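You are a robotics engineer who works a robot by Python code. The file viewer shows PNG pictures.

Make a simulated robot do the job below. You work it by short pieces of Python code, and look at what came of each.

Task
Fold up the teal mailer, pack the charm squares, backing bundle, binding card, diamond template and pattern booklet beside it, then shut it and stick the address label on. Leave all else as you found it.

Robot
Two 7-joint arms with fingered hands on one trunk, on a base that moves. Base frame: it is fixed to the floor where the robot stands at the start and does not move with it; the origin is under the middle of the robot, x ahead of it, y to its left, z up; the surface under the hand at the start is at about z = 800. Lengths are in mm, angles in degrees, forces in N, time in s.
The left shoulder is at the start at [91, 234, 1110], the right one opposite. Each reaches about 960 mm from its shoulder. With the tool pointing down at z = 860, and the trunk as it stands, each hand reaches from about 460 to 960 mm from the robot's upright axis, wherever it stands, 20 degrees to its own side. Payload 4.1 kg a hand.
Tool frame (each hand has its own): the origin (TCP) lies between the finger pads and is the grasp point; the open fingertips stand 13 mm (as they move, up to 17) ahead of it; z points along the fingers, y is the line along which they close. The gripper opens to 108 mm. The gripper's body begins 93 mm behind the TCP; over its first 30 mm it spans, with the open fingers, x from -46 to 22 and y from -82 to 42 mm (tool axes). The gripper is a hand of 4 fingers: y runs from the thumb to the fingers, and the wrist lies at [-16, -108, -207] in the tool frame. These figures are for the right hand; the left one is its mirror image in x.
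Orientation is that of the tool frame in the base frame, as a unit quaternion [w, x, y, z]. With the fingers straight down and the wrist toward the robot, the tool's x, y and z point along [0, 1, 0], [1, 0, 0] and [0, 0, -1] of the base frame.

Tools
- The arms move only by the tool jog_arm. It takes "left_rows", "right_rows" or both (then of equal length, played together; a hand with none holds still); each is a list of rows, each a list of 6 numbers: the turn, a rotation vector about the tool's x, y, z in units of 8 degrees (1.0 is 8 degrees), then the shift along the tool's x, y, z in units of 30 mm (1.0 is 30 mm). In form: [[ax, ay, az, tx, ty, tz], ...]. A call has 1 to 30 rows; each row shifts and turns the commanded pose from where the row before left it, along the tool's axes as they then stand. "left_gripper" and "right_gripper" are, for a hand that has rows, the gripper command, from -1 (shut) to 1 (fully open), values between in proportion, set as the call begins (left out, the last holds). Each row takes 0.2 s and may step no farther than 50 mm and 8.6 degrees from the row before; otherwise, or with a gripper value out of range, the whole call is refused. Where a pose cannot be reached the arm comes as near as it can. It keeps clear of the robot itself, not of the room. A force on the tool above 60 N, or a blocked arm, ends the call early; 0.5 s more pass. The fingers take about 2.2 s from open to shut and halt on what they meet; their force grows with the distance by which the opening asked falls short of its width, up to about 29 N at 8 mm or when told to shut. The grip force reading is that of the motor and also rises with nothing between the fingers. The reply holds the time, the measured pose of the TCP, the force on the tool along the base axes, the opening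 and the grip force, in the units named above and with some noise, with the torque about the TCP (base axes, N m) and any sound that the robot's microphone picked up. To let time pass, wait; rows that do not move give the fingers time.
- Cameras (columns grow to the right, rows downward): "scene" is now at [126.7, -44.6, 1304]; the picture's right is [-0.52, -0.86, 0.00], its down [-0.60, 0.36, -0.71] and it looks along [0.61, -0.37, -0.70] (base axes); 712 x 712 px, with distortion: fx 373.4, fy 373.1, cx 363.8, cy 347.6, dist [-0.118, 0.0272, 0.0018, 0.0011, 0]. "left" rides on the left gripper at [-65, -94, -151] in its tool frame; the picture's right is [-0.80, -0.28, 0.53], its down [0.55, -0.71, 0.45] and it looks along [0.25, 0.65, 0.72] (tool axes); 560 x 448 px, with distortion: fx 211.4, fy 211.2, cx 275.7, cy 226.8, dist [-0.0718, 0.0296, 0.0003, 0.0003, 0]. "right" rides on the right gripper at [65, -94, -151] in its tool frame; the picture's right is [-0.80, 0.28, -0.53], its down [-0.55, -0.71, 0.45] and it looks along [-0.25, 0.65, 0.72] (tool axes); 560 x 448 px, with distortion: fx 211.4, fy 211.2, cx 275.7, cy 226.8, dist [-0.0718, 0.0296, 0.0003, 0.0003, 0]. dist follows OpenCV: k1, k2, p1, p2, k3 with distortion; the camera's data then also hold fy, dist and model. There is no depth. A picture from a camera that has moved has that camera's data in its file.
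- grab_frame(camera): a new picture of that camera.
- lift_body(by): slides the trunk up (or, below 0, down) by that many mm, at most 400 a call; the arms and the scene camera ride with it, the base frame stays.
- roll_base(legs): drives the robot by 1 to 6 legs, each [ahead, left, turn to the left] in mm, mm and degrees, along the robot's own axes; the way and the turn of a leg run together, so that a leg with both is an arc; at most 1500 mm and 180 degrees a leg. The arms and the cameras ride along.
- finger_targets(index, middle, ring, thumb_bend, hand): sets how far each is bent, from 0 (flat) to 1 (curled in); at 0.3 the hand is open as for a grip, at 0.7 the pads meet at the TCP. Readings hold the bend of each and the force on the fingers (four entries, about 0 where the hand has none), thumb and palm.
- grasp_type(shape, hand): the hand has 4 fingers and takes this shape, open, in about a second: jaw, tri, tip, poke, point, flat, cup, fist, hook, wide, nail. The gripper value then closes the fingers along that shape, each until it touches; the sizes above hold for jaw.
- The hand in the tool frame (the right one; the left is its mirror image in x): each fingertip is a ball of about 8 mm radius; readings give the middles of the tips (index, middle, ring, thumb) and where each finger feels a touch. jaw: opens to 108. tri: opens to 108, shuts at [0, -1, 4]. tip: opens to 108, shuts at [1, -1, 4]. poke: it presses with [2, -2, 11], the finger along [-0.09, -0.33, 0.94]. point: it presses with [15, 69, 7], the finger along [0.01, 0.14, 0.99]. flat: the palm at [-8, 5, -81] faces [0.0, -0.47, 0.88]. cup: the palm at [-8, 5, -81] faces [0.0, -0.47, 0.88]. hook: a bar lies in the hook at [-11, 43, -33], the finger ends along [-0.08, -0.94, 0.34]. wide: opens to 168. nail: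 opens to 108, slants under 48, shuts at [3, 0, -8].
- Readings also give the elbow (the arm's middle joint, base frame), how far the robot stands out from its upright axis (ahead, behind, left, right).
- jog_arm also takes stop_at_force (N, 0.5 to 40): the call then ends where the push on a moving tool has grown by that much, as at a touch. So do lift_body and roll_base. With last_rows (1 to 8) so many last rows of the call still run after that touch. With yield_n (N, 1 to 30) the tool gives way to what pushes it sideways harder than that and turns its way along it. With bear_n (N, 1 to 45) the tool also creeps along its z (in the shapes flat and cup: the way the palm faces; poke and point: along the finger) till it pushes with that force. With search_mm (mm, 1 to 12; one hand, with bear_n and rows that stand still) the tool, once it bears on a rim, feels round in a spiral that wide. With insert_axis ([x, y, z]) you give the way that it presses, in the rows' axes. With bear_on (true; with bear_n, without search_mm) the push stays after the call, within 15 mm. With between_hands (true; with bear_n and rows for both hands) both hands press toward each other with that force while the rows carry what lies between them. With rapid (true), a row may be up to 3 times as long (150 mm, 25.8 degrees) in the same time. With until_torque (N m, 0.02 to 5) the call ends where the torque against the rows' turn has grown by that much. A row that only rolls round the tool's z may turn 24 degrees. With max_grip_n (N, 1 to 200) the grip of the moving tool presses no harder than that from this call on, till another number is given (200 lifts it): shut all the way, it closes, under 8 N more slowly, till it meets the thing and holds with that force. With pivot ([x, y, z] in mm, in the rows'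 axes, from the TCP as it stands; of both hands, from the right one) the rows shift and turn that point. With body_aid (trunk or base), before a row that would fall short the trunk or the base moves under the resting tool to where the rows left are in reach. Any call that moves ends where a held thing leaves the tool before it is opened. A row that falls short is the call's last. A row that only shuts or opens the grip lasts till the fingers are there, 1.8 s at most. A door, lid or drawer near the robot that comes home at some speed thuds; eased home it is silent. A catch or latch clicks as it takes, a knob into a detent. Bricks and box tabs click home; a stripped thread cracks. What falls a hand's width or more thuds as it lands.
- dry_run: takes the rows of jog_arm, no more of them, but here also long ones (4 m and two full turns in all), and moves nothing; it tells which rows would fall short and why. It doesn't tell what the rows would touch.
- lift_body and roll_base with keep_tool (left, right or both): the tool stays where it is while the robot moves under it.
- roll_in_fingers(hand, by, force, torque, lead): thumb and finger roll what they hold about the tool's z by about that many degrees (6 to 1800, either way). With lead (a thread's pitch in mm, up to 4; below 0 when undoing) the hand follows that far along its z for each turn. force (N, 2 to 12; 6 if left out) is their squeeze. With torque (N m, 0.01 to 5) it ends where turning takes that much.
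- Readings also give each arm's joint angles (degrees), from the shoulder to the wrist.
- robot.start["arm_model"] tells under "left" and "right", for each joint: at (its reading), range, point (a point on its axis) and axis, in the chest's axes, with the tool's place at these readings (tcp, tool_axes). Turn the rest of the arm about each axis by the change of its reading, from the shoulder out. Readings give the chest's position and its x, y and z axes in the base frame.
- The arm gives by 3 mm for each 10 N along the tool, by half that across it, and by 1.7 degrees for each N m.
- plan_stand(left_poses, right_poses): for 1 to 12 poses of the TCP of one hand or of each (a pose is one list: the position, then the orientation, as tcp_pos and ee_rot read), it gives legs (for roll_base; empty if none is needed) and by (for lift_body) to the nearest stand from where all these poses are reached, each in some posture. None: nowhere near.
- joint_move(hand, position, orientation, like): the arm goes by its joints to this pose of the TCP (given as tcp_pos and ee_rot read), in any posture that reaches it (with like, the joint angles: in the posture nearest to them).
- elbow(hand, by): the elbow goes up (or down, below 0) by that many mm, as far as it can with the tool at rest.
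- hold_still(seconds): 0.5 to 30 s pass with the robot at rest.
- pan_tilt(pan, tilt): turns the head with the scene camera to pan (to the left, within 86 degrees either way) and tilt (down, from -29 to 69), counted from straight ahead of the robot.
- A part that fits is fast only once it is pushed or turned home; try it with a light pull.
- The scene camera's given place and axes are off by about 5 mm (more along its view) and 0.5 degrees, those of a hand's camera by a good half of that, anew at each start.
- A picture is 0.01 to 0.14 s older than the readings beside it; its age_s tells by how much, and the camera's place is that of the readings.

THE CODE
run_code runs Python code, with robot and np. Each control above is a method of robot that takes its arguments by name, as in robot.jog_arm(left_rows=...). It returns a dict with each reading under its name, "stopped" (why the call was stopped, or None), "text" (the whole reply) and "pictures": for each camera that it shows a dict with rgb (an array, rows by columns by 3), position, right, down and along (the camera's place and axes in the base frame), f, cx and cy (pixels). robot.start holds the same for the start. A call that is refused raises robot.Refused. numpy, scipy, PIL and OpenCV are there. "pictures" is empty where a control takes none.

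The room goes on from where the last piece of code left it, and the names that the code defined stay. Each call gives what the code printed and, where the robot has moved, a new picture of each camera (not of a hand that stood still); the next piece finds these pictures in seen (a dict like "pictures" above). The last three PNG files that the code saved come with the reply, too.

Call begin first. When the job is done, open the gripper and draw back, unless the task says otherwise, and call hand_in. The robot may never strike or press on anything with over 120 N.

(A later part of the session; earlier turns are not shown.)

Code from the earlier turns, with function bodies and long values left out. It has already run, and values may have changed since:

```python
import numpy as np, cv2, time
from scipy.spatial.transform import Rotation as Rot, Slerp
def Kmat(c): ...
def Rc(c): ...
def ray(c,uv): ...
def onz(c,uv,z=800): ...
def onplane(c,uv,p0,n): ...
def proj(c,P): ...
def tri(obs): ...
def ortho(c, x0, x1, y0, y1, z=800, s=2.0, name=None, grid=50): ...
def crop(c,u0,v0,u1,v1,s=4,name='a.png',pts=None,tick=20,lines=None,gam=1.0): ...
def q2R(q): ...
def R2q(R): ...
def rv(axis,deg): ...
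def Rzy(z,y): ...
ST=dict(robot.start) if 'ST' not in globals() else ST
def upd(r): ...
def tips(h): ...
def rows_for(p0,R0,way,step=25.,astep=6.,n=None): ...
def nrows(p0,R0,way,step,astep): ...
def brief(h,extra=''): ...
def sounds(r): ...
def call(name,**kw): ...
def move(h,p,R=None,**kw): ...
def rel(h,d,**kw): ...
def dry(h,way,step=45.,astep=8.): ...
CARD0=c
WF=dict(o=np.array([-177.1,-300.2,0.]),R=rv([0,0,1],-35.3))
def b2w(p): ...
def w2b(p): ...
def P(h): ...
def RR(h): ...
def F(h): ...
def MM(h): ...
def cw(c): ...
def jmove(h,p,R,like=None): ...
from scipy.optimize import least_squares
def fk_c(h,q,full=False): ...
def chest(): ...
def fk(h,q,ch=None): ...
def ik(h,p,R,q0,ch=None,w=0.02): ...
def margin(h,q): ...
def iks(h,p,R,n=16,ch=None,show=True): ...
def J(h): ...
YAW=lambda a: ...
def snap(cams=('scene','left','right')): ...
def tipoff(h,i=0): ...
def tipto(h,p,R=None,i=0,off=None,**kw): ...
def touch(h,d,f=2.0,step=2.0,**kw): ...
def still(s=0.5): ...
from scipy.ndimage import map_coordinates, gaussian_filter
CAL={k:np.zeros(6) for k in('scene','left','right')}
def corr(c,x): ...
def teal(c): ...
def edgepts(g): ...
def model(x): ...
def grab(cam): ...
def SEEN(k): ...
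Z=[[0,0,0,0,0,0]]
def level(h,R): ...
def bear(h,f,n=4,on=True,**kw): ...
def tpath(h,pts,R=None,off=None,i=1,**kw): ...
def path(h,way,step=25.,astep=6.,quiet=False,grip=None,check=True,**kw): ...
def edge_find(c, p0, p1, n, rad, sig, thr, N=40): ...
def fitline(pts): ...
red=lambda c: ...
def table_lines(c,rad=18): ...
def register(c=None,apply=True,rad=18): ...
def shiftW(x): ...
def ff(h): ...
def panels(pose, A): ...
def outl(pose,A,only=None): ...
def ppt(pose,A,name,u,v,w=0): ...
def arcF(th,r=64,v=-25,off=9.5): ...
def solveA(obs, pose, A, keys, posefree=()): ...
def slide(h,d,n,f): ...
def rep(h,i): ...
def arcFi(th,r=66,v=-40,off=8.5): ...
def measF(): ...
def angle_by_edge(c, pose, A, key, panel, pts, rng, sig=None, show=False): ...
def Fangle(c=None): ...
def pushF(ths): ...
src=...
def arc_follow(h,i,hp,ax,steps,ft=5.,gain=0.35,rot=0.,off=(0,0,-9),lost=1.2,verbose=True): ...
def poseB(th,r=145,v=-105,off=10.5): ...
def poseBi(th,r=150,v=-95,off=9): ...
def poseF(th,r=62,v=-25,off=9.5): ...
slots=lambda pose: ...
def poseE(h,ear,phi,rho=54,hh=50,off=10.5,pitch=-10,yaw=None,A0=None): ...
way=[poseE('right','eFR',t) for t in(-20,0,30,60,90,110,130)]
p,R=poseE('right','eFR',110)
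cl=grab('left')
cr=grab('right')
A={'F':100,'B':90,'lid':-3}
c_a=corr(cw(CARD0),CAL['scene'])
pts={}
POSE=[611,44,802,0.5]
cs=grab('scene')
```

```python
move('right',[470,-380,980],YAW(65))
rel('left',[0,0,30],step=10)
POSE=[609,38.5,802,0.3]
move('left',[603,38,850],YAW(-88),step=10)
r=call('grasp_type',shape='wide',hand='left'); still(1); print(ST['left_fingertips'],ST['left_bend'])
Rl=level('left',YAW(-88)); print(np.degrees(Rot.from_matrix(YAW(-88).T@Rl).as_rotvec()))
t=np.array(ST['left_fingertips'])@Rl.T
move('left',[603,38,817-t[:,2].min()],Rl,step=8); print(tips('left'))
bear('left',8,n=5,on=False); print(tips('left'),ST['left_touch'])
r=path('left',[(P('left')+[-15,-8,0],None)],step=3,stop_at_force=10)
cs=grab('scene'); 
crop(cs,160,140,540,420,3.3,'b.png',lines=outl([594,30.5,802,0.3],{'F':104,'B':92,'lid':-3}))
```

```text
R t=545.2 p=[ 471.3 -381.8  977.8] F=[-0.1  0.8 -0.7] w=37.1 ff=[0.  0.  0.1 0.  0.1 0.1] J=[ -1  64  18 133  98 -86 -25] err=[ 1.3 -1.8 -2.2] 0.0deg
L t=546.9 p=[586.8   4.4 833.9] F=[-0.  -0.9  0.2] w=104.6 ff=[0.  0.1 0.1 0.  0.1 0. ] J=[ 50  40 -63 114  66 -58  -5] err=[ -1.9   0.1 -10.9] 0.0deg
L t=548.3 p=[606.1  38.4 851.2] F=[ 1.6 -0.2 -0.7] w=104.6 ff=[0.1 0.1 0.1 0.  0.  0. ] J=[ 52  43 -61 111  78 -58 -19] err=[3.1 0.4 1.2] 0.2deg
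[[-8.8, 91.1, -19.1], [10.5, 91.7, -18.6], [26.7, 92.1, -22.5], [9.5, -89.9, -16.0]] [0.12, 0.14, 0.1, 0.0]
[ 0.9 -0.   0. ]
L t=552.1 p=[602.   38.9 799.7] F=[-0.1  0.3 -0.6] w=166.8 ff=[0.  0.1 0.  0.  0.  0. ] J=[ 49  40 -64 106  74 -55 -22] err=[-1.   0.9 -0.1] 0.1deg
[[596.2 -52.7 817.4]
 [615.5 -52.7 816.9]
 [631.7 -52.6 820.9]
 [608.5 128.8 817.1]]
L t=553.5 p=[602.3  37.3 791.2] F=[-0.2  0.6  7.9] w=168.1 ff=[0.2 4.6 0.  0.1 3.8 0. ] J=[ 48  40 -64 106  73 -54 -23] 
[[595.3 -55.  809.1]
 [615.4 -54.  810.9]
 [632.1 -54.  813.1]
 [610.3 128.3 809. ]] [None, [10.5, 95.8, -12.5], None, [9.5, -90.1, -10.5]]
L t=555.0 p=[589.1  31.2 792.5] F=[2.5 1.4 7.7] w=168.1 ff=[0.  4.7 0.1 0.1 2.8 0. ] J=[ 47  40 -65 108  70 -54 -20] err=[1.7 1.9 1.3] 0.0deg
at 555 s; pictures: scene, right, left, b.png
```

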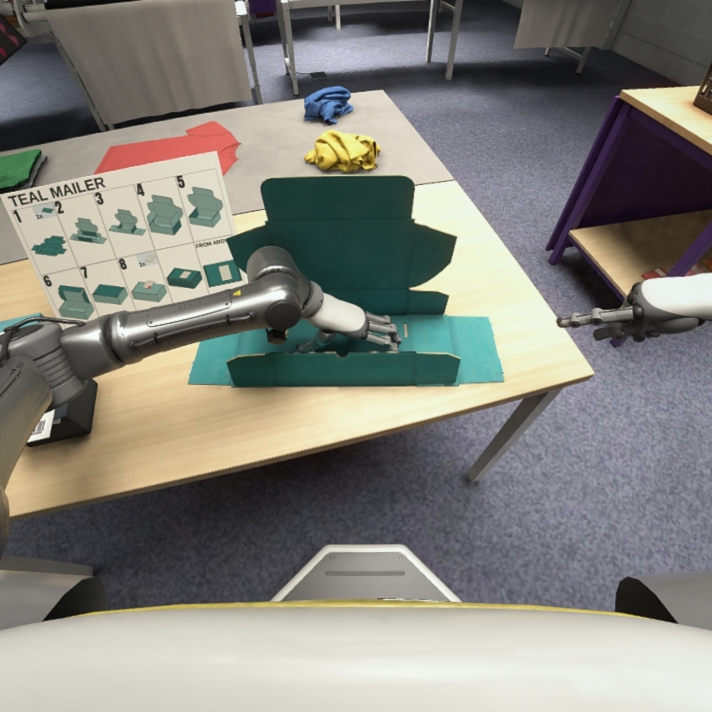

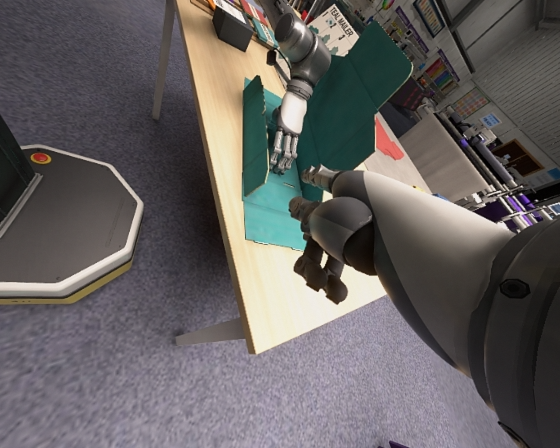

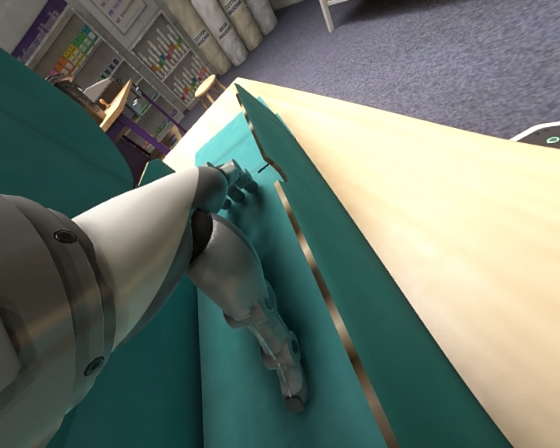

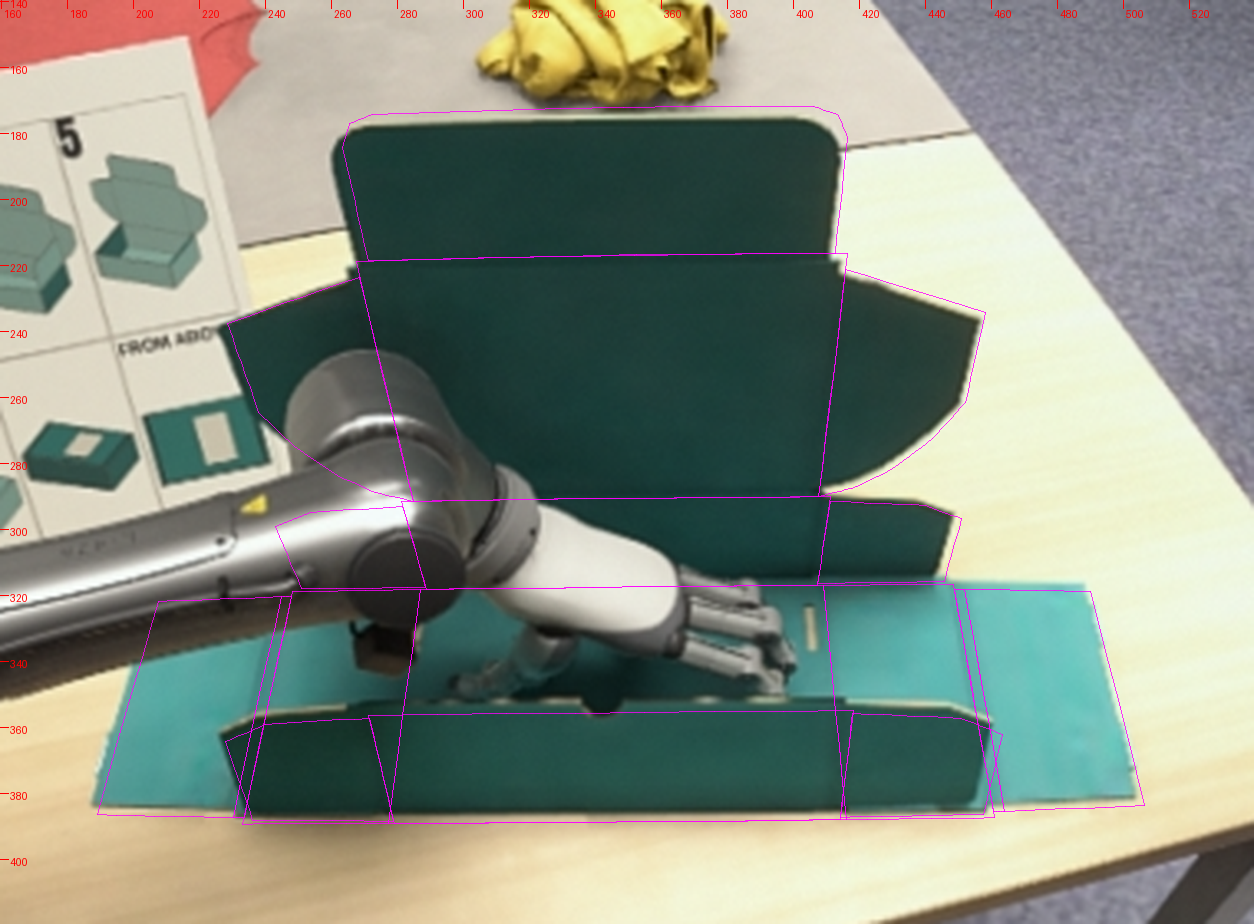

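```python
Rt=rv([0,0,1],15)@RR('left')
way=[(np.r_[527,0,P('left')[2]],Rt)]
rows=rows_for(P('left'),RR('left'),way,n=[20])
r=call('jog_arm',left_rows=rows,bear_n=8); brief('left')
cs=grab('scene'); 
POSE=[538,5,802,14.6]
crop(cs,140,160,560,470,3,'b.png',lines=outl(POSE,{'F':104,'B':93,'lid':-3}))
```

```text
L t=559.4 p=[526.   -0.3 792. ] F=[ 3.1 -0.1  6.7] w=168.1 ff=[0.  4.9 0.  0.1 3.5 0. ] J=[ 38  36 -65 120  44 -60   8]
at 559 s; pictures: scene, left, b.png
```

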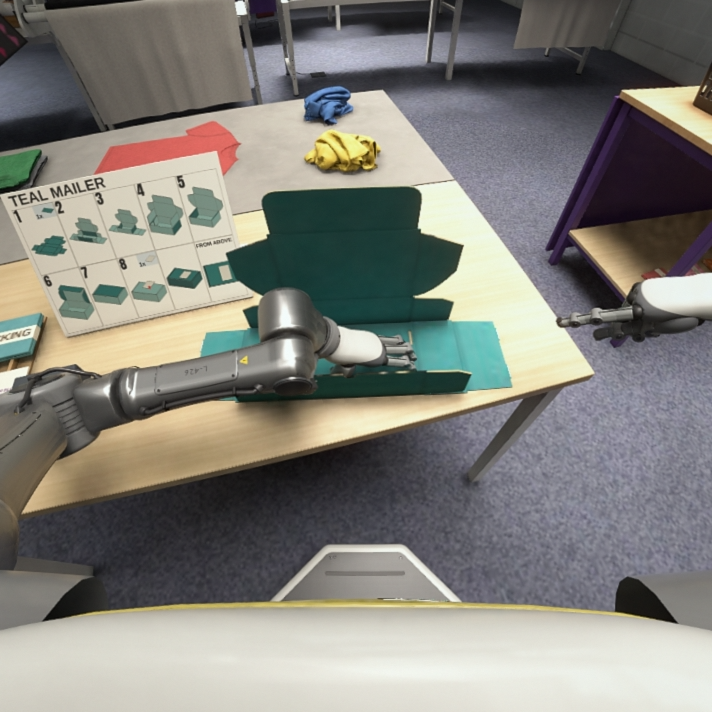

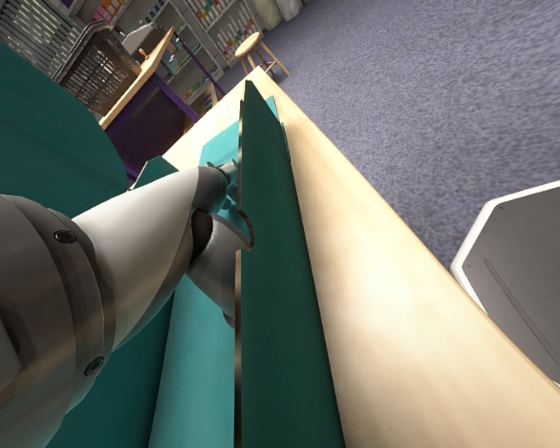

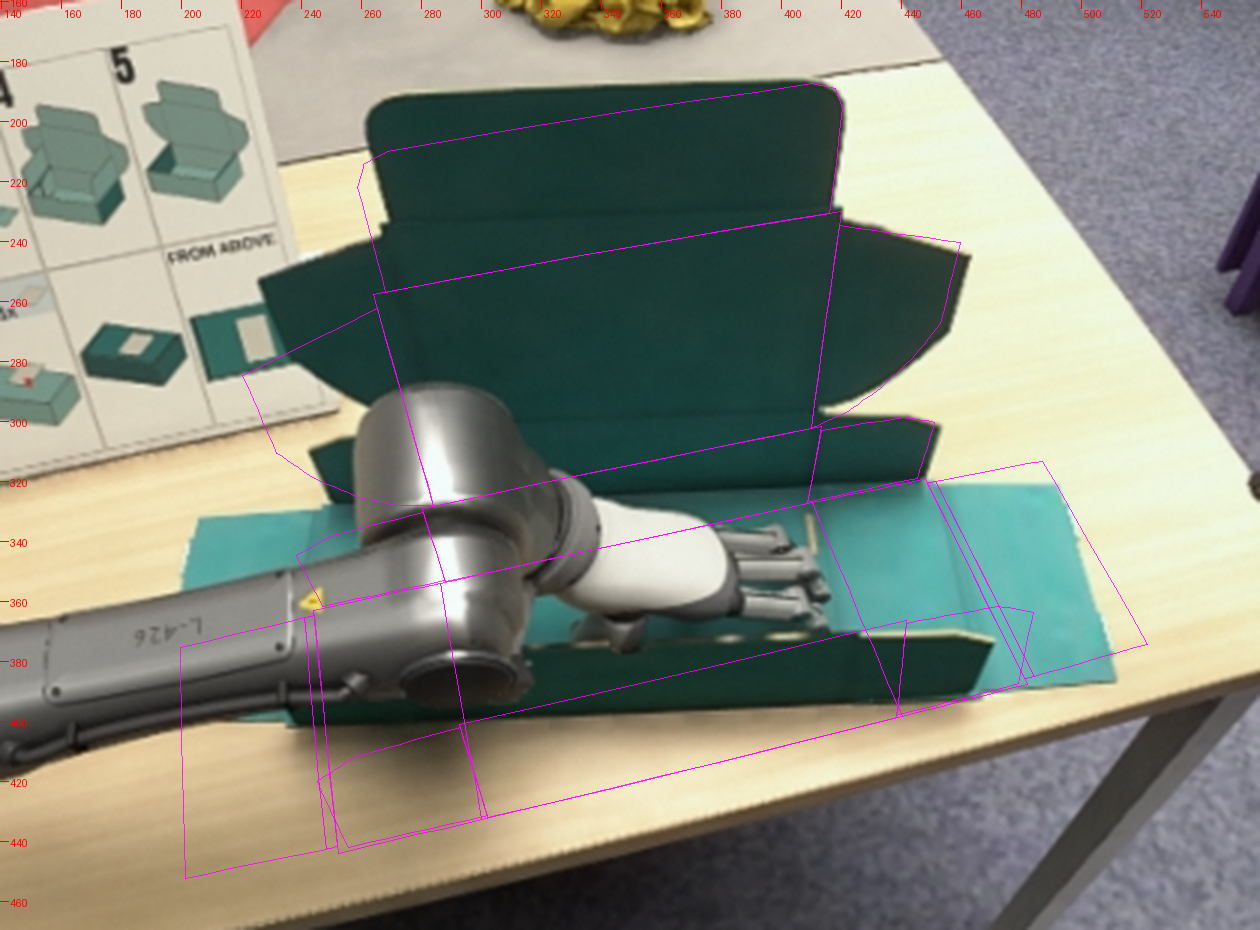

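```python
rel('left',[6,0,10],step=4); rel('left',[12,0,30],step=8)
r=call('grasp_type',shape='jaw',hand='left')
rel('left',[-10,0,110],step=15)
move('left',[430,230,960],YAW(-40))
src=r'''
def edge_map(c):
    T=teal(c); G=c['rgb'].astype(float)
    m=(T/(G.mean(2)+15))
    return m
def fit_pose(c,pose,A,keys=(),rad=10,free=(0,1,3),edges=None,verbose=True):
    # silhouette edges: (panel,(u0,v0),(u1,v1),outward (du,dv))
    m=edge_map(c); H,W=m.shape; pose=list(pose)+[0]*(6-len(pose)); A=dict(A)
    S=[]
    for n,a,b,o in edges:
        for t in np.linspace(0.08,0.92,max(3,int(np.hypot(a[0]-b[0],a[1]-b[1])/8))):
            S.append((n,np.r_[np.array(a)*(1-t)+np.array(b)*t,0],np.r_[o,0],np.r_[np.array(b)-a,0]/np.hypot(a[0]-b[0],a[1]-b[1])))
    def mk(x):
        p=list(pose);B=dict(A)
        for j,i in enumerate(free): p[i]=x[j]
        B.update(dict(zip(keys,x[len(free):]))); return p,B
    def pts(x):
        PP=panels(*mk(x)); return np.array([PP[n][0]@p+PP[n][1] for n,p,o,t in S]),np.array([PP[n][0]@o for n,p,o,t in S]),np.array([PP[n][0]@t for n,p,o,t in S])
    x=np.array([pose[i] for i in free]+[A.get(k,0) for k in keys],float); x0=x.copy()
    for r_ in(rad,rad*0.6,3,2.5):
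        Q,O,T=pts(x); uv=proj(c,Q); t=proj(c,Q+T)-uv; t/=np.linalg.norm(t,axis=1,keepdims=True)+1e-9; n=np.c_[t[:,1],-t[:,0]]
        n*=np.sign(((proj(c,Q+O)-uv)*n).sum(1))[:,None]
        ts=np.arange(-r_-1,r_+1.01,0.25); U=uv[:,None]+n[:,None]*ts[None,:,None]
        pr=map_coordinates(m,[U[...,1],U[...,0]],order=1,mode='nearest'); ob=[];ix=[]
        for i in range(len(S)):
            ins=pr[i]>0.17; k=np.where(ins[:-1]&~ins[1:])[0]
            k=[j for j in k if pr[i,max(0,j-6):j+1].max()>0.28]
            if len(k) and 1<uv[i,0]<W-2 and 1<uv[i,1]<H-2:
                j=min(k,key=lambda j:abs(ts[j])); ob.append(U[i,j]+0.1*n[i]); ix.append(i)
        ob=np.array(ob);ix=np.array(ix)
        s=least_squares(lambda x:np.r_[((proj(c,pts(x)[0][ix])-ob)*n[ix]).sum(1),(x-x0)*0.02],x,loss='cauchy',f_scale=0.8); x=s.x
    p,B=mk(x)
    if verbose: print('fit',np.round(p[:4],1),{k:round(float(B[k]),1) for k in keys},len(ix),'/',len(S),'med %.2f'%np.median(np.abs(s.fun)))
    return p[:4],B
def sym(L): return [(n+q if n in('i','o','w','eF','eB') else n,(a[0],s*a[1]),(b[0],s*b[1]),(o[0],s*o[1])) for n,a,b,o in L for s,q in((1,'L'),(-1,'R'))]
E_FLAT=sym([('i',(-80,217),(-78,298),(-1,0)),('i',(80,217),(78,298),(1,0)),('i',(-22,298),(22,298),(0,1)),('i',(-78,298),(-66,298),(0,1)),('i',(66,298),(78,298),(0,1))])
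E_LID=sym([('tuck',(407,0),(407,95),(1,0)),('tuck',(335,111),(392,111),(0,1)),('w',(239,189.5),(298,189.5),(0,1)),('w',(298,189.5),(323,117),(1,0.3))])
'''
exec(src); open('/workdir/h9.py','w').write(src)
cs=grab('scene'); A={'F':100,'B':93,'lid':-3}
POSE,A=fit_pose(cs,[577,20,802,2.5],A,['B'],edges=E_FLAT+E_LID)
crop(cs,140,160,560,470,3,'b.png',lines=outl(POSE,A))
```

```text
L t=560.5 p=[531.    1.  797.6] F=[-0.1  0.4  0.1] w=167.4 ff=[0.1 0.  0.1 0.1 0.  0.1] J=[ 39  37 -65 120  46 -60   8] err=[-1.   1.3 -4.4] 0.0deg
L t=561.9 p=[543.1  -0.3 827. ] F=[-0.4  0.1 -0.1] w=167.8 ff=[0.  0.1 0.1 0.  0.  0. ] J=[ 42  37 -63 121  49 -62   9] err=[ 0.2 -1.4 -0.6] 0.0deg
L t=564.8 p=[531.1  -0.  936.4] F=[ 0.3 -0.6 -0.3] w=104.2 ff=[0.  0.  0.1 0.  0.  0. ] J=[ 51  41 -57 131  58 -71  17] err=[-2.1  0.2 -1. ] 0.0deg
   >> left hand out of reach, approached as far as the arm can: row 8 (row 8: joint 3, 4 at its end (1 is at the shoulder); short by 12.0 mm and 2.0 degrees)
L t=567.8 p=[464.9 155.2 953.1] F=[ 0.8 -0.6 -1. ] w=104.2 ff=[0.1 0.1 0.  0.1 0.  0. ] J=[ 109   71 -147  144   -6  -28  100] 
Traceback (most recent call last):
  File "code60", line 5, in <module>
    move('left',[430,230,960],YAW(-40))
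    ~~~~^^^^^^^^^^^^^^^^^^^^^^^^^^^^^^^
RuntimeError: out of reach
at 568 s; pictures: scene, left
```

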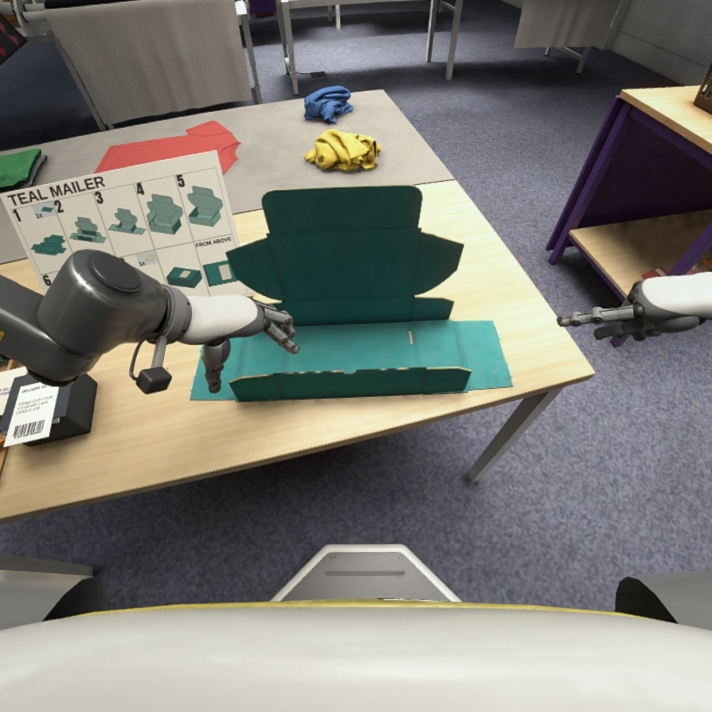

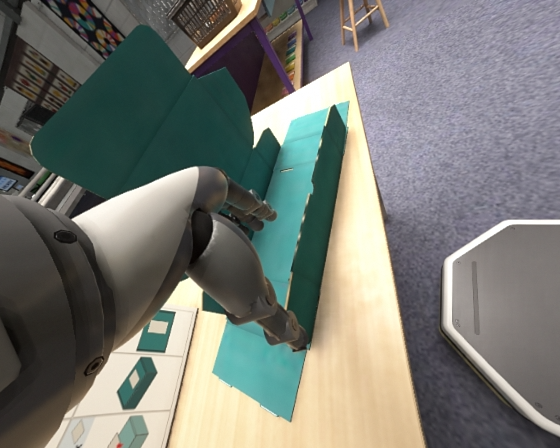

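```python
src=r'''
def wdist(h,p,R):
    c,A_=chest(); sh=c+A_@np.array([87,(235 if h=='left' else -235),15.]); w=np.array(p)+R@np.array([16 if h=='left' else -16,-108,-207.])
    return np.linalg.norm(w-sh)
def precheck(h,way):
    p,R=P(h),RR(h); ds=[]
    for p1,R1 in way:
        R1=R if R1 is None else R1; w=Rot.from_matrix(R.T@R1).as_rotvec()
        for t in np.linspace(0.2,1,5): ds.append(wdist(h,p+(np.array(p1)-p)*t,R@Rot.from_rotvec(w*t).as_matrix()))
        p,R=np.array(p1,float),R1
    return min(ds),max(ds)
def path(h,way,step=25.,astep=6.,quiet=False,grip=None,check=True,dmin=322,**kw):
    rows=rows_for(P(h),RR(h),way,step,astep)
    tot=sum(np.linalg.norm(r_[3:])*30+np.linalg.norm(r_[:3])*8*4 for r_ in rows)
    if tot>40:
        d0=wdist(h,P(h),RR(h)); lo,hi=precheck(h,way)
        if lo<min(dmin,d0-3): raise RuntimeError('wrist too near: %.0f'%lo)
        t=robot.dry_run(**{h+'_rows':rows_for(P(h),RR(h),way,n=[1]*len(way)) if len(rows)>30 else rows})['text']
        if 'every row' not in t: raise RuntimeError('dry: '+t[:400])
    if grip is not None: kw[h+'_gripper']=grip
    for i in range(0,len(rows),30):
        r=call('jog_arm',**{h+'_rows':rows[i:i+30]},**kw)
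        if 'out of reach' in r['text']:
            brief(h); raise RuntimeError('out of reach')
        if r.get('stopped'): break
    if not quiet:
        Rl=[w[1] for w in way if w[1] is not None]
        ea=np.degrees(np.linalg.norm(Rot.from_matrix(RR(h).T@Rl[-1]).as_rotvec())) if Rl else 0
        brief(h,'err=%s %.1fdeg'%(P(h)-way[-1][0],ea))
    if r.get('stopped') and 'stop_at_force' not in kw and check: raise RuntimeError('stopped: '+r['stopped'])
    return r
def edge_map(c):
    T=teal(c); G=c['rgb'].astype(float)
    m=(T/(G.mean(2)+15))
    return m
def fit_pose(c,pose,A,keys=(),rad=10,free=(0,1,3),edges=None,verbose=True):
    m=edge_map(c); H,W=m.shape; pose=list(pose)+[0]*(6-len(pose)); A=dict(A)
    S=[]
    for n,a,b,o in edges:
        for t in np.linspace(0.08,0.92,max(3,int(np.hypot(a[0]-b[0],a[1]-b[1])/8))):
            S.append((n,np.r_[np.array(a)*(1-t)+np.array(b)*t,0],np.r_[o,0],np.r_[np.array(b)-a,0]/np.hypot(a[0]-b[0],a[1]-b[1])))
    def mk(x):
        p=list(pose);B=dict(A)
        for j,i in enumerate(free): p[i]=x[j]
        B.update(dict(zip(keys,x[len(free):]))); return p,B
    def pts(x):
        PP=panels(*mk(x)); return np.array([PP[n][0]@p+PP[n][1] for n,p,o,t in S]),np.array([PP[n][0]@o for n,p,o,t in S]),np.array([PP[n][0]@t for n,p,o,t in S])
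    x=np.array([pose[i] for i in free]+[A.get(k,0) for k in keys],float); x0=x.copy()
    for r_ in(rad,rad*0.6,3,2.5):
        Q,O,T=pts(x); uv=proj(c,Q); t=proj(c,Q+T)-uv; t/=np.linalg.norm(t,axis=1,keepdims=True)+1e-9; n=np.c_[t[:,1],-t[:,0]]
        n*=np.sign(((proj(c,Q+O)-uv)*n).sum(1))[:,None]
        ts=np.arange(-r_-1,r_+1.01,0.25); U=uv[:,None]+n[:,None]*ts[None,:,None]
        pr=map_coordinates(m,[U[...,1],U[...,0]],order=1,mode='nearest'); ob=[];ix=[]
        for i in range(len(S)):
            ins=pr[i]>0.17; k=np.where(ins[:-1]&~ins[1:])[0]
            k=[j for j in k if pr[i,max(0,j-6):j+1].max()>0.28]
            if len(k) and 1<uv[i,0]<W-2 and 1<uv[i,1]<H-2:
                j=min(k,key=lambda j:abs(ts[j])); ob.append(U[i,j]+0.1*n[i]); ix.append(i)
        ob=np.array(ob);ix=np.array(ix)
        s=least_squares(lambda x:np.r_[((proj(c,pts(x)[0][ix])-ob)*n[ix]).sum(1),(x-x0)*0.02],x,loss='cauchy',f_scale=0.8); x=s.x
    p,B=mk(x)
    if verbose: print('fit',np.round(p[:4],1),{k:round(float(B[k]),1) for k in keys},len(ix),'/',len(S),'med %.2f'%np.median(np.abs(s.fun)))
    return p[:4],B
def sym(L): return [(n+q if n in('i','o','w','eF','eB') else n,(a[0],s*a[1]),(b[0],s*b[1]),(o[0],s*o[1])) for n,a,b,o in L for s,q in((1,'L'),(-1,'R'))]
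E_FLAT=sym([('i',(-80,217),(-78,298),(-1,0)),('i',(80,217),(78,298),(1,0)),('i',(-22,298),(22,298),(0,1)),('i',(-78,298),(-66,298),(0,1)),('i',(66,298),(78,298),(0,1))])
E_LID=sym([('tuck',(407,0),(407,95),(1,0)),('tuck',(335,111),(392,111),(0,1)),('w',(239,189.5),(298,189.5),(0,1)),('w',(298,189.5),(323,117),(1,0.3))])
def table_lines(c,rad=18):
    a=edge_find(c,[446,-420,800],[446,1000,800],[-1,0,0],rad,red,60,90)
    b=np.vstack([edge_find(c,[480,-443.7,800],[1100,-443.7,800],[0,-1,0],rad+5,red,60)]+([edge_find(c,[480,YLEFT,800],[1100,YLEFT,800],[0,1,0],rad+5,red,60)] if YLEFT else []))
    return a,b
YLEFT=None
def register(c=None,apply=True,rad=18):
    c=c or grab('scene'); a,b=table_lines(c,rad)
    yb=np.where(b[:,1]<0,-443.7,YLEFT or 0)
    def res(x):
        R=rv([0,0,1],x[2])[:2,:2]; o=np.array([600,0.]); f=lambda p:(p[:,:2]-o)@R.T+o+x[:2]
        return np.r_[f(a)[:,0]-446,f(b)[:,1]-yb,x*0.01]
    s=least_squares(res,np.zeros(3),loss='cauchy',f_scale=1.0); x=s.x
    print('register',len(a),len(b),np.round(x,2).tolist(),'med %.2f'%np.median(np.abs(s.fun)))
    if apply: shiftW(x)
    return x
def drive_to(x,y,hd=0,**kw):
    rx,ry,rh=ST['robot x, y, heading']; p=w2b([x,y,0]); H=np.degrees(np.arctan2(WF['R'][1,0],WF['R'][0,0]))+hd
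    d=rv([0,0,1],-rh)@np.array([p[0]-rx,p[1]-ry,0]); legs=[]
    if np.hypot(d[0],d[1])>3: legs.append([float(d[0]),float(d[1]),0])
    if abs(H-rh)>0.7: legs.append([0,0,float(H-rh)])
    r=call('roll_base',legs=legs,**kw); rx,ry,rh=ST['robot x, y, heading']; print('robot at',b2w([rx,ry,0])[:2],round(rh-H+hd,1)); return r
'''
exec(src); open('/workdir/h9.py','w').write(src)
cs=grab('scene'); A={'F':100,'B':93,'lid':-3}
POSE,A=fit_pose(cs,[577,20,802,2.5],A,['B'],edges=E_FLAT+E_LID)
# new frame
pb=w2b(POSE[:3]); WF_OLD={k:v.copy() for k,v in WF.items()}
R_=rv([0,0,1],14.62); o_=R_@np.array([-38.3,-130,0.]); WF['o']=WF['o']+WF['R']@o_; WF['R']=WF['R']@R_
POSE=list(b2w(pb))+[POSE[3]-14.62]; print(POSE); register(None,False)
drive_to(0,0,0); r=call('pan_tilt',pan=0,tilt=52); still(); register()
jmove('left',np.array([500,230,980.]),YAW(-55),like=[45,70,-45,128,80,-65,5])
cs=grab('scene'); POSE,A=fit_pose(cs,POSE,A,['B'],edges=E_FLAT+E_LID)
crop(cs,140,140,560,450,3,'b.png',lines=outl(POSE,A))
```

```text
fit [577.2  23.7 802.    2.4] {'B': 96.5} 89 / 130 med 0.14
[np.float64(602.8028875915217), np.float64(7.229720413700205), np.float64(801.9999999999998), np.float64(-12.240155962514626)]
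register 66 40 [-0.42, 0.28, -0.02] med 0.27
robot at [-0.6  3.3] 0.1
register 62 37 [0.01, -0.87, -0.11] med 0.29
L t=574.8 p=[500.7 230.  979.7] F=[-0.7  0.4  0.3] w=104.2 ff=[0.  0.  0.  0.  0.1 0. ] J=[ 37  77 -40 138  74 -56  13] err=[ 0.7 -0.  -0.3]
fit [602.7   7.5 802.  -12.3] {'B': 96.5} 97 / 130 med 0.16
at 575 s; pictures: scene, right, left, b.png
```

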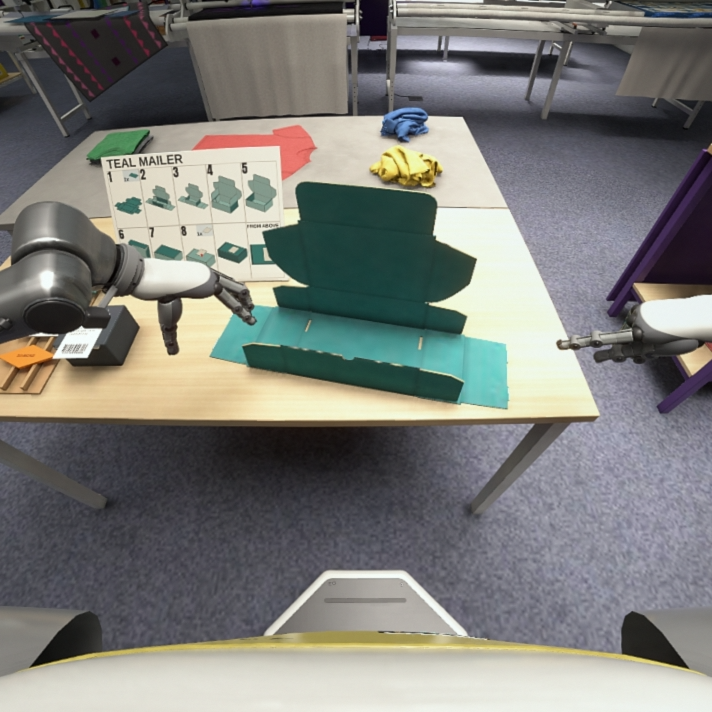

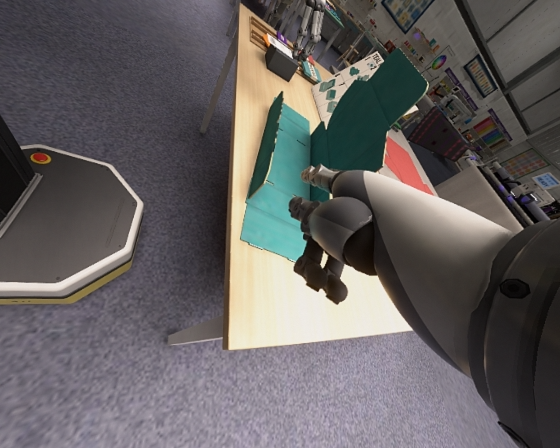

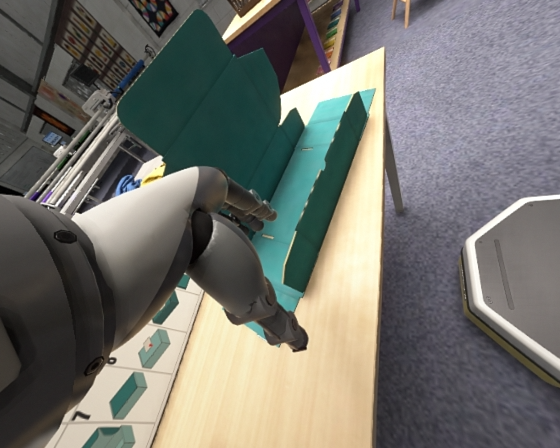

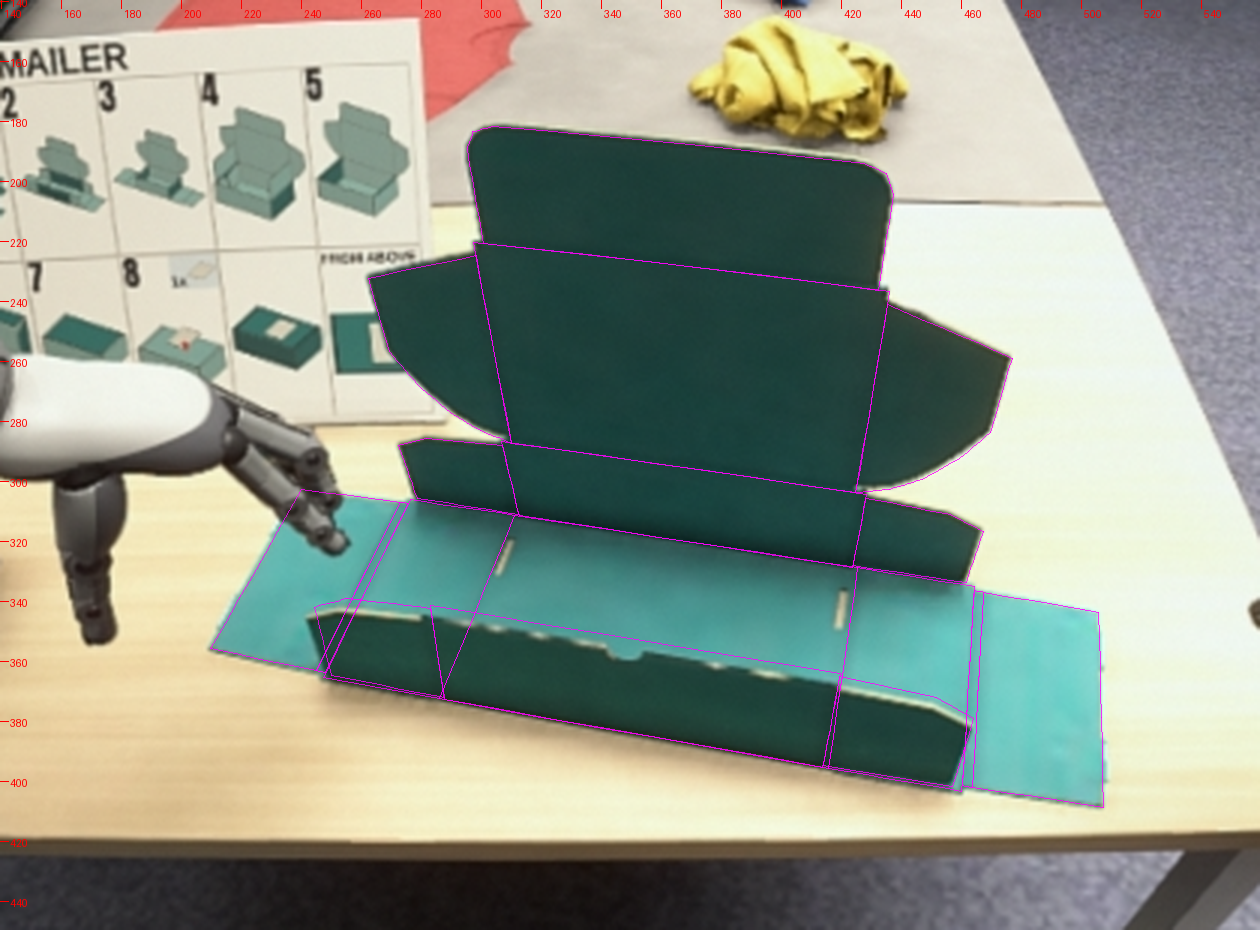

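```python
A['F']=95
Rg=YAW(POSE[3])
g=ppt(POSE,A,'F',-84-52,28,-1)
move('left',g+[10,40,100],YAW(-30),grip=-0.1)
move('left',g+[0,0,70],Rg); move('left',g,Rg,step=10)
r=call('jog_arm',left_rows=Z*6,left_gripper=-1,max_grip_n=10); brief('left'); print(ST['left_fingertips'],ST['left_touch'])
cs=grab('scene'); POSE,A=fit_pose(cs,POSE,A,['B'],edges=E_FLAT+E_LID)
```

```text
L t=576.6 p=[538.2  92.5 953. ] F=[ 0.4 -0.5 -0.7] w=46.7 ff=[0.  0.  0.  0.  0.  0.1] J=[ 46  48 -54 135  39 -83  54] err=[-1.8  0.6 -0.9] 0.5deg
L t=578.1 p=[531.5  50.8 924.2] F=[-1.5  0.2 -0.3] w=49.3 ff=[0.1 0.1 0.  0.  0.  0. ] J=[ 46  36 -60 131  24 -98  72] err=[ 1.5 -1.1  0.3] 0.3deg
L t=580.2 p=[530.3  52.2 854.6] F=[-0.5  0.9  0.3] w=49.3 ff=[0.  0.  0.1 0.  0.1 0. ] J=[ 39  35 -65 126  16 -89  71] err=[0.4 0.3 0.7] 0.4deg
L t=584.1 p=[530.3  52.  854.6] F=[-0.4 -0.8  0.5] w=0.3 ff=[4.4 3.5 1.9 0.  9.7 0.1] J=[ 39  35 -65 126  15 -89  70] 
[[-8.9, 4.3, 4.6], [10.0, 3.4, 5.2], [26.7, 3.8, 1.2], [-0.7, -10.8, 3.2]] [[-8.6, -1.4, 3.8], [9.8, -2.4, 4.2], [26.9, -2.9, 0.4], [-0.2, -5.0, 4.4]]
fit [600.8   9.8 802.  -10.9] {'B': 96.7} 98 / 130 med 0.15
at 584 s; pictures: scene, left
```

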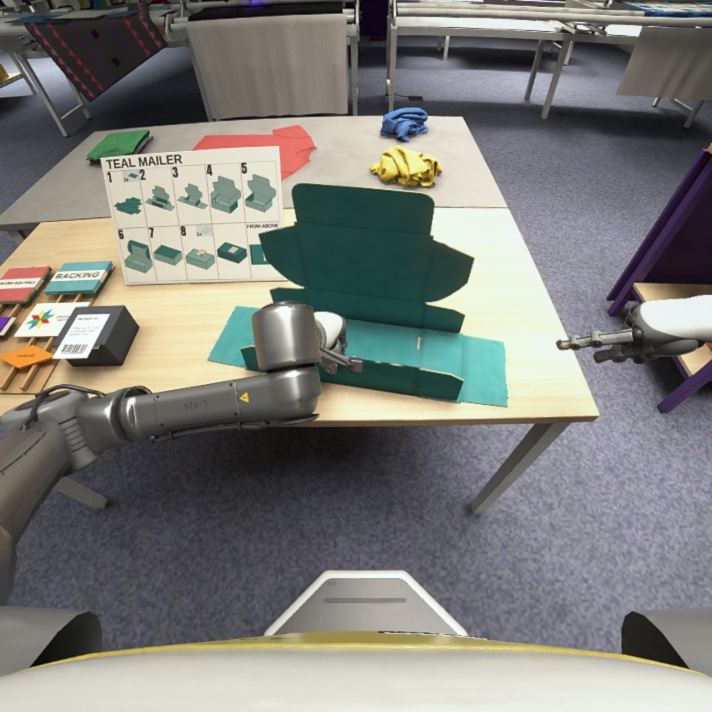

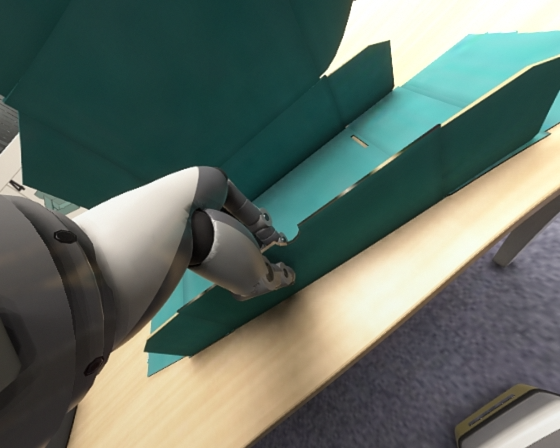

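```python
def carry(h,pose0,pose1,dz=0):
    R=rv([0,0,1],pose1[3]-pose0[3]); p=R@(P(h)-np.array(pose0[:3]))+np.array(pose1[:3])+[0,0,dz]; return p,R@RR(h)
T=[510,0,802,0]
p,R=carry('left',POSE,T); print(p,precheck('left',[(p,R)]))
move('left',p,R,step=6,astep=1.0)
cs=grab('scene'); POSE,A=fit_pose(cs,T,A,['B'],edges=E_FLAT+E_LID)
cl=grab('left')
crop(cs,140,160,580,480,3,'b.png',lines=outl(POSE,A))
crop(cl,100,0,560,448,2.3,'a.png',lines=outl(POSE,A),tick=50)
```

```text
[432.8  28.1 854.6] (np.float64(346.9572551234938), np.float64(392.5503288307402))
L t=588.0 p=[432.1  27.6 855.3] F=[-0.6 -0.1  0.3] w=0.3 ff=[4.9 3.9 0.7 0.1 9.7 0. ] J=[  34   26  -73  134    2 -110   84] err=[-0.7 -0.4  0.7] 0.5deg
fit [512.    8.4 802.    5.8] {'B': 96.8} 75 / 130 med 0.32
at 588 s; pictures: scene, left, b.png, a.png
```

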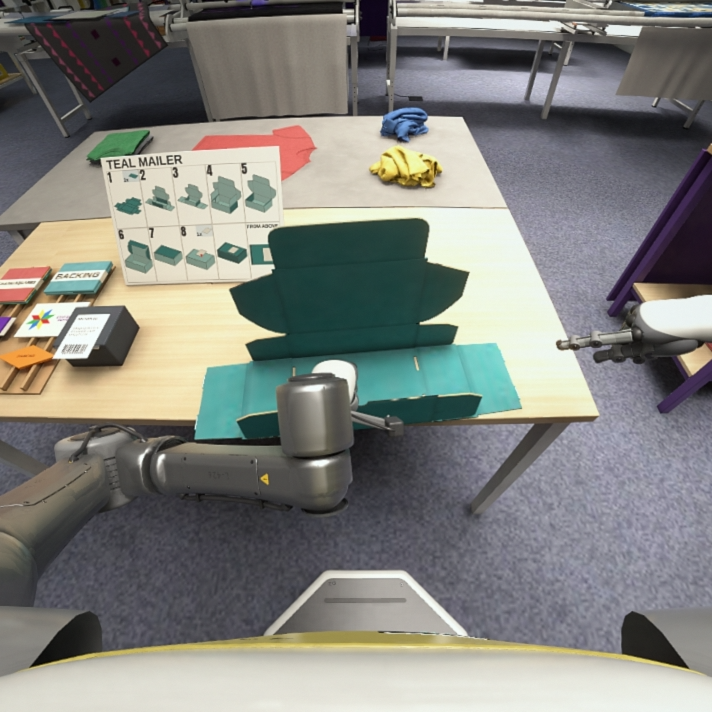

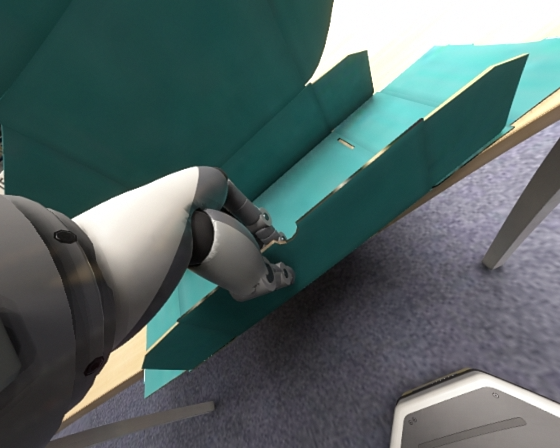

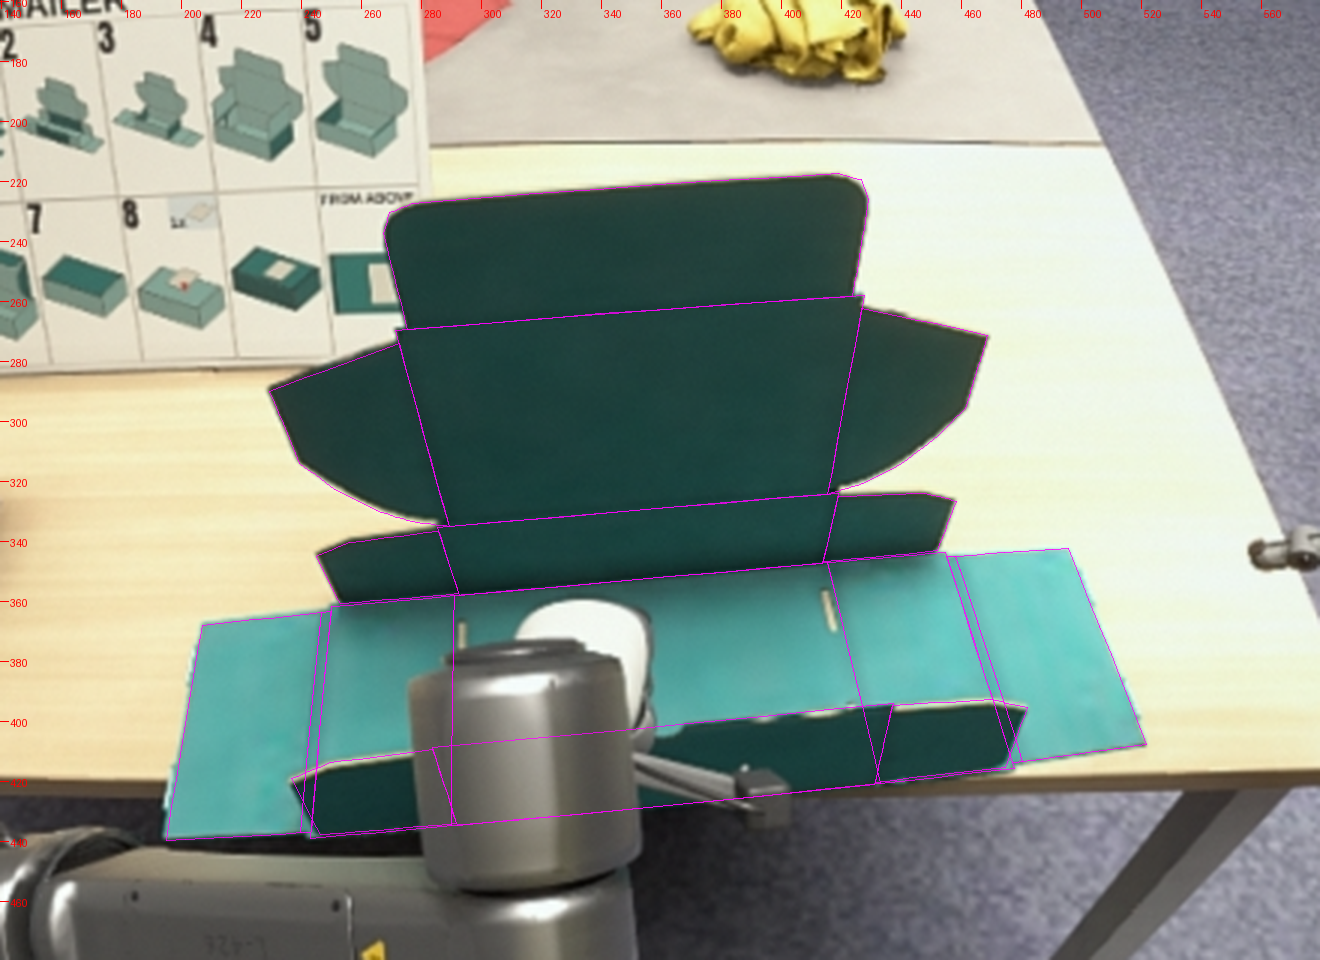

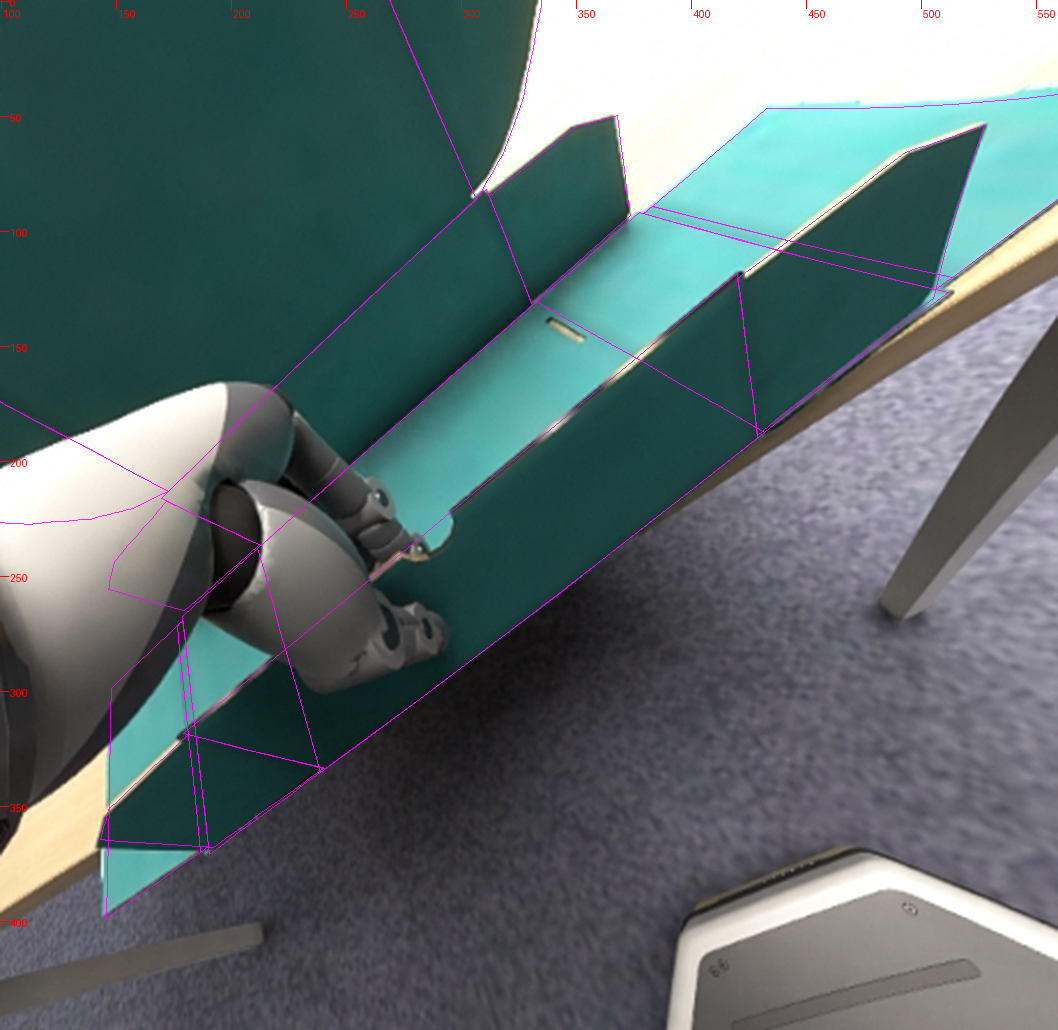

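```python
p,R=carry('left',POSE,[508,0,802,0]); move('left',p,R,step=4,astep=1.0)
cs=grab('scene'); POSE,A=fit_pose(cs,T,A,['B'],edges=E_FLAT+E_LID)
r=call('jog_arm',left_rows=Z*5,left_gripper=-0.3)
rel('left',[0,0,70],step=12)
cs=grab('scene'); POSE,A=fit_pose(cs,POSE,A,['B'],edges=E_FLAT+E_LID)
drive_to(-50,0,0); still(); register()
move('left',[420,60,950],YAW(-45),grip=1)
cs=grab('scene'); POSE,A=fit_pose(cs,POSE,A,['B'],edges=E_FLAT+E_LID)
crop(cs,140,140,580,460,3,'b.png',lines=outl(POSE,A))
```

```text
L t=589.7 p=[430.4  26.6 853.2] F=[1.1 0.4 0.4] w=0.3 ff=[6.  3.4 0.2 0.1 9.4 0. ] J=[  35   28  -74  135    4 -106   81] err=[ 0.  -0.6 -2.1] 0.7deg
fit [510.2   7.1 802.    5.4] {'B': 96.8} 75 / 130 med 0.15
Traceback (most recent call last):
  File "code64", line 5, in <module>
    rel('left',[0,0,70],step=12)
    ~~~^^^^^^^^^^^^^^^^^^^^^^^^^
RuntimeError: wrist too near: 315
at 592 s; pictures: scene, left
```

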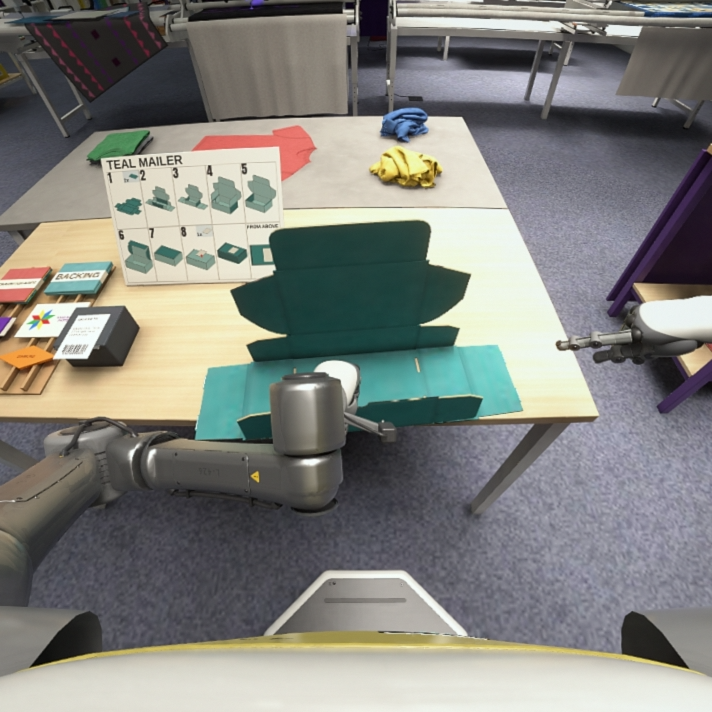

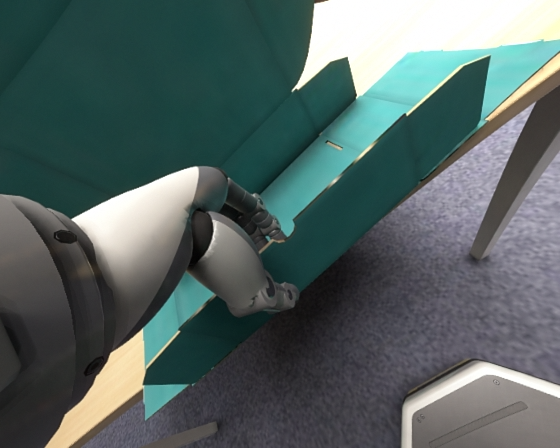

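```python
r=call('lift_body',by=60); brief('left')
drive_to(-60,0,0); still(); register()
move('left',[430,60,930],YAW(-45),grip=1)
r=call('lift_body',by=-40,keep_tool='both')
cs=grab('scene'); POSE,A=fit_pose(cs,POSE,A,['B'],edges=E_FLAT+E_LID)
crop(cs,140,140,580,460,3,'b.png',lines=outl(POSE,A)); print(chest()[0])
```

```text
L t=593.5 p=[430.6  26.1 914.3] F=[-0.2 -0.1 -0.8] w=36.2 ff=[0. 0. 0. 0. 0. 0.] J=[  35   28  -74  136    4 -107   81] 
robot at [-65.   -0.1] -0.2
register 42 40 [-0.62, -0.11, -0.01] med 0.33
L t=597.5 p=[429.2  61.1 928.6] F=[0.5 0.3 0.2] w=104.9 ff=[0.1 0.  0.  0.  0.  0.1] J=[ 43  49 -68 134  30 -67  47] err=[-0.8  1.1 -1.4] 0.3deg
fit [508.4   7.  802.    5.7] {'B': 97.2} 62 / 130 med 0.33
[ -59.5   -2.9 1238.2]
at 599 s; pictures: scene, right, left, b.png
```

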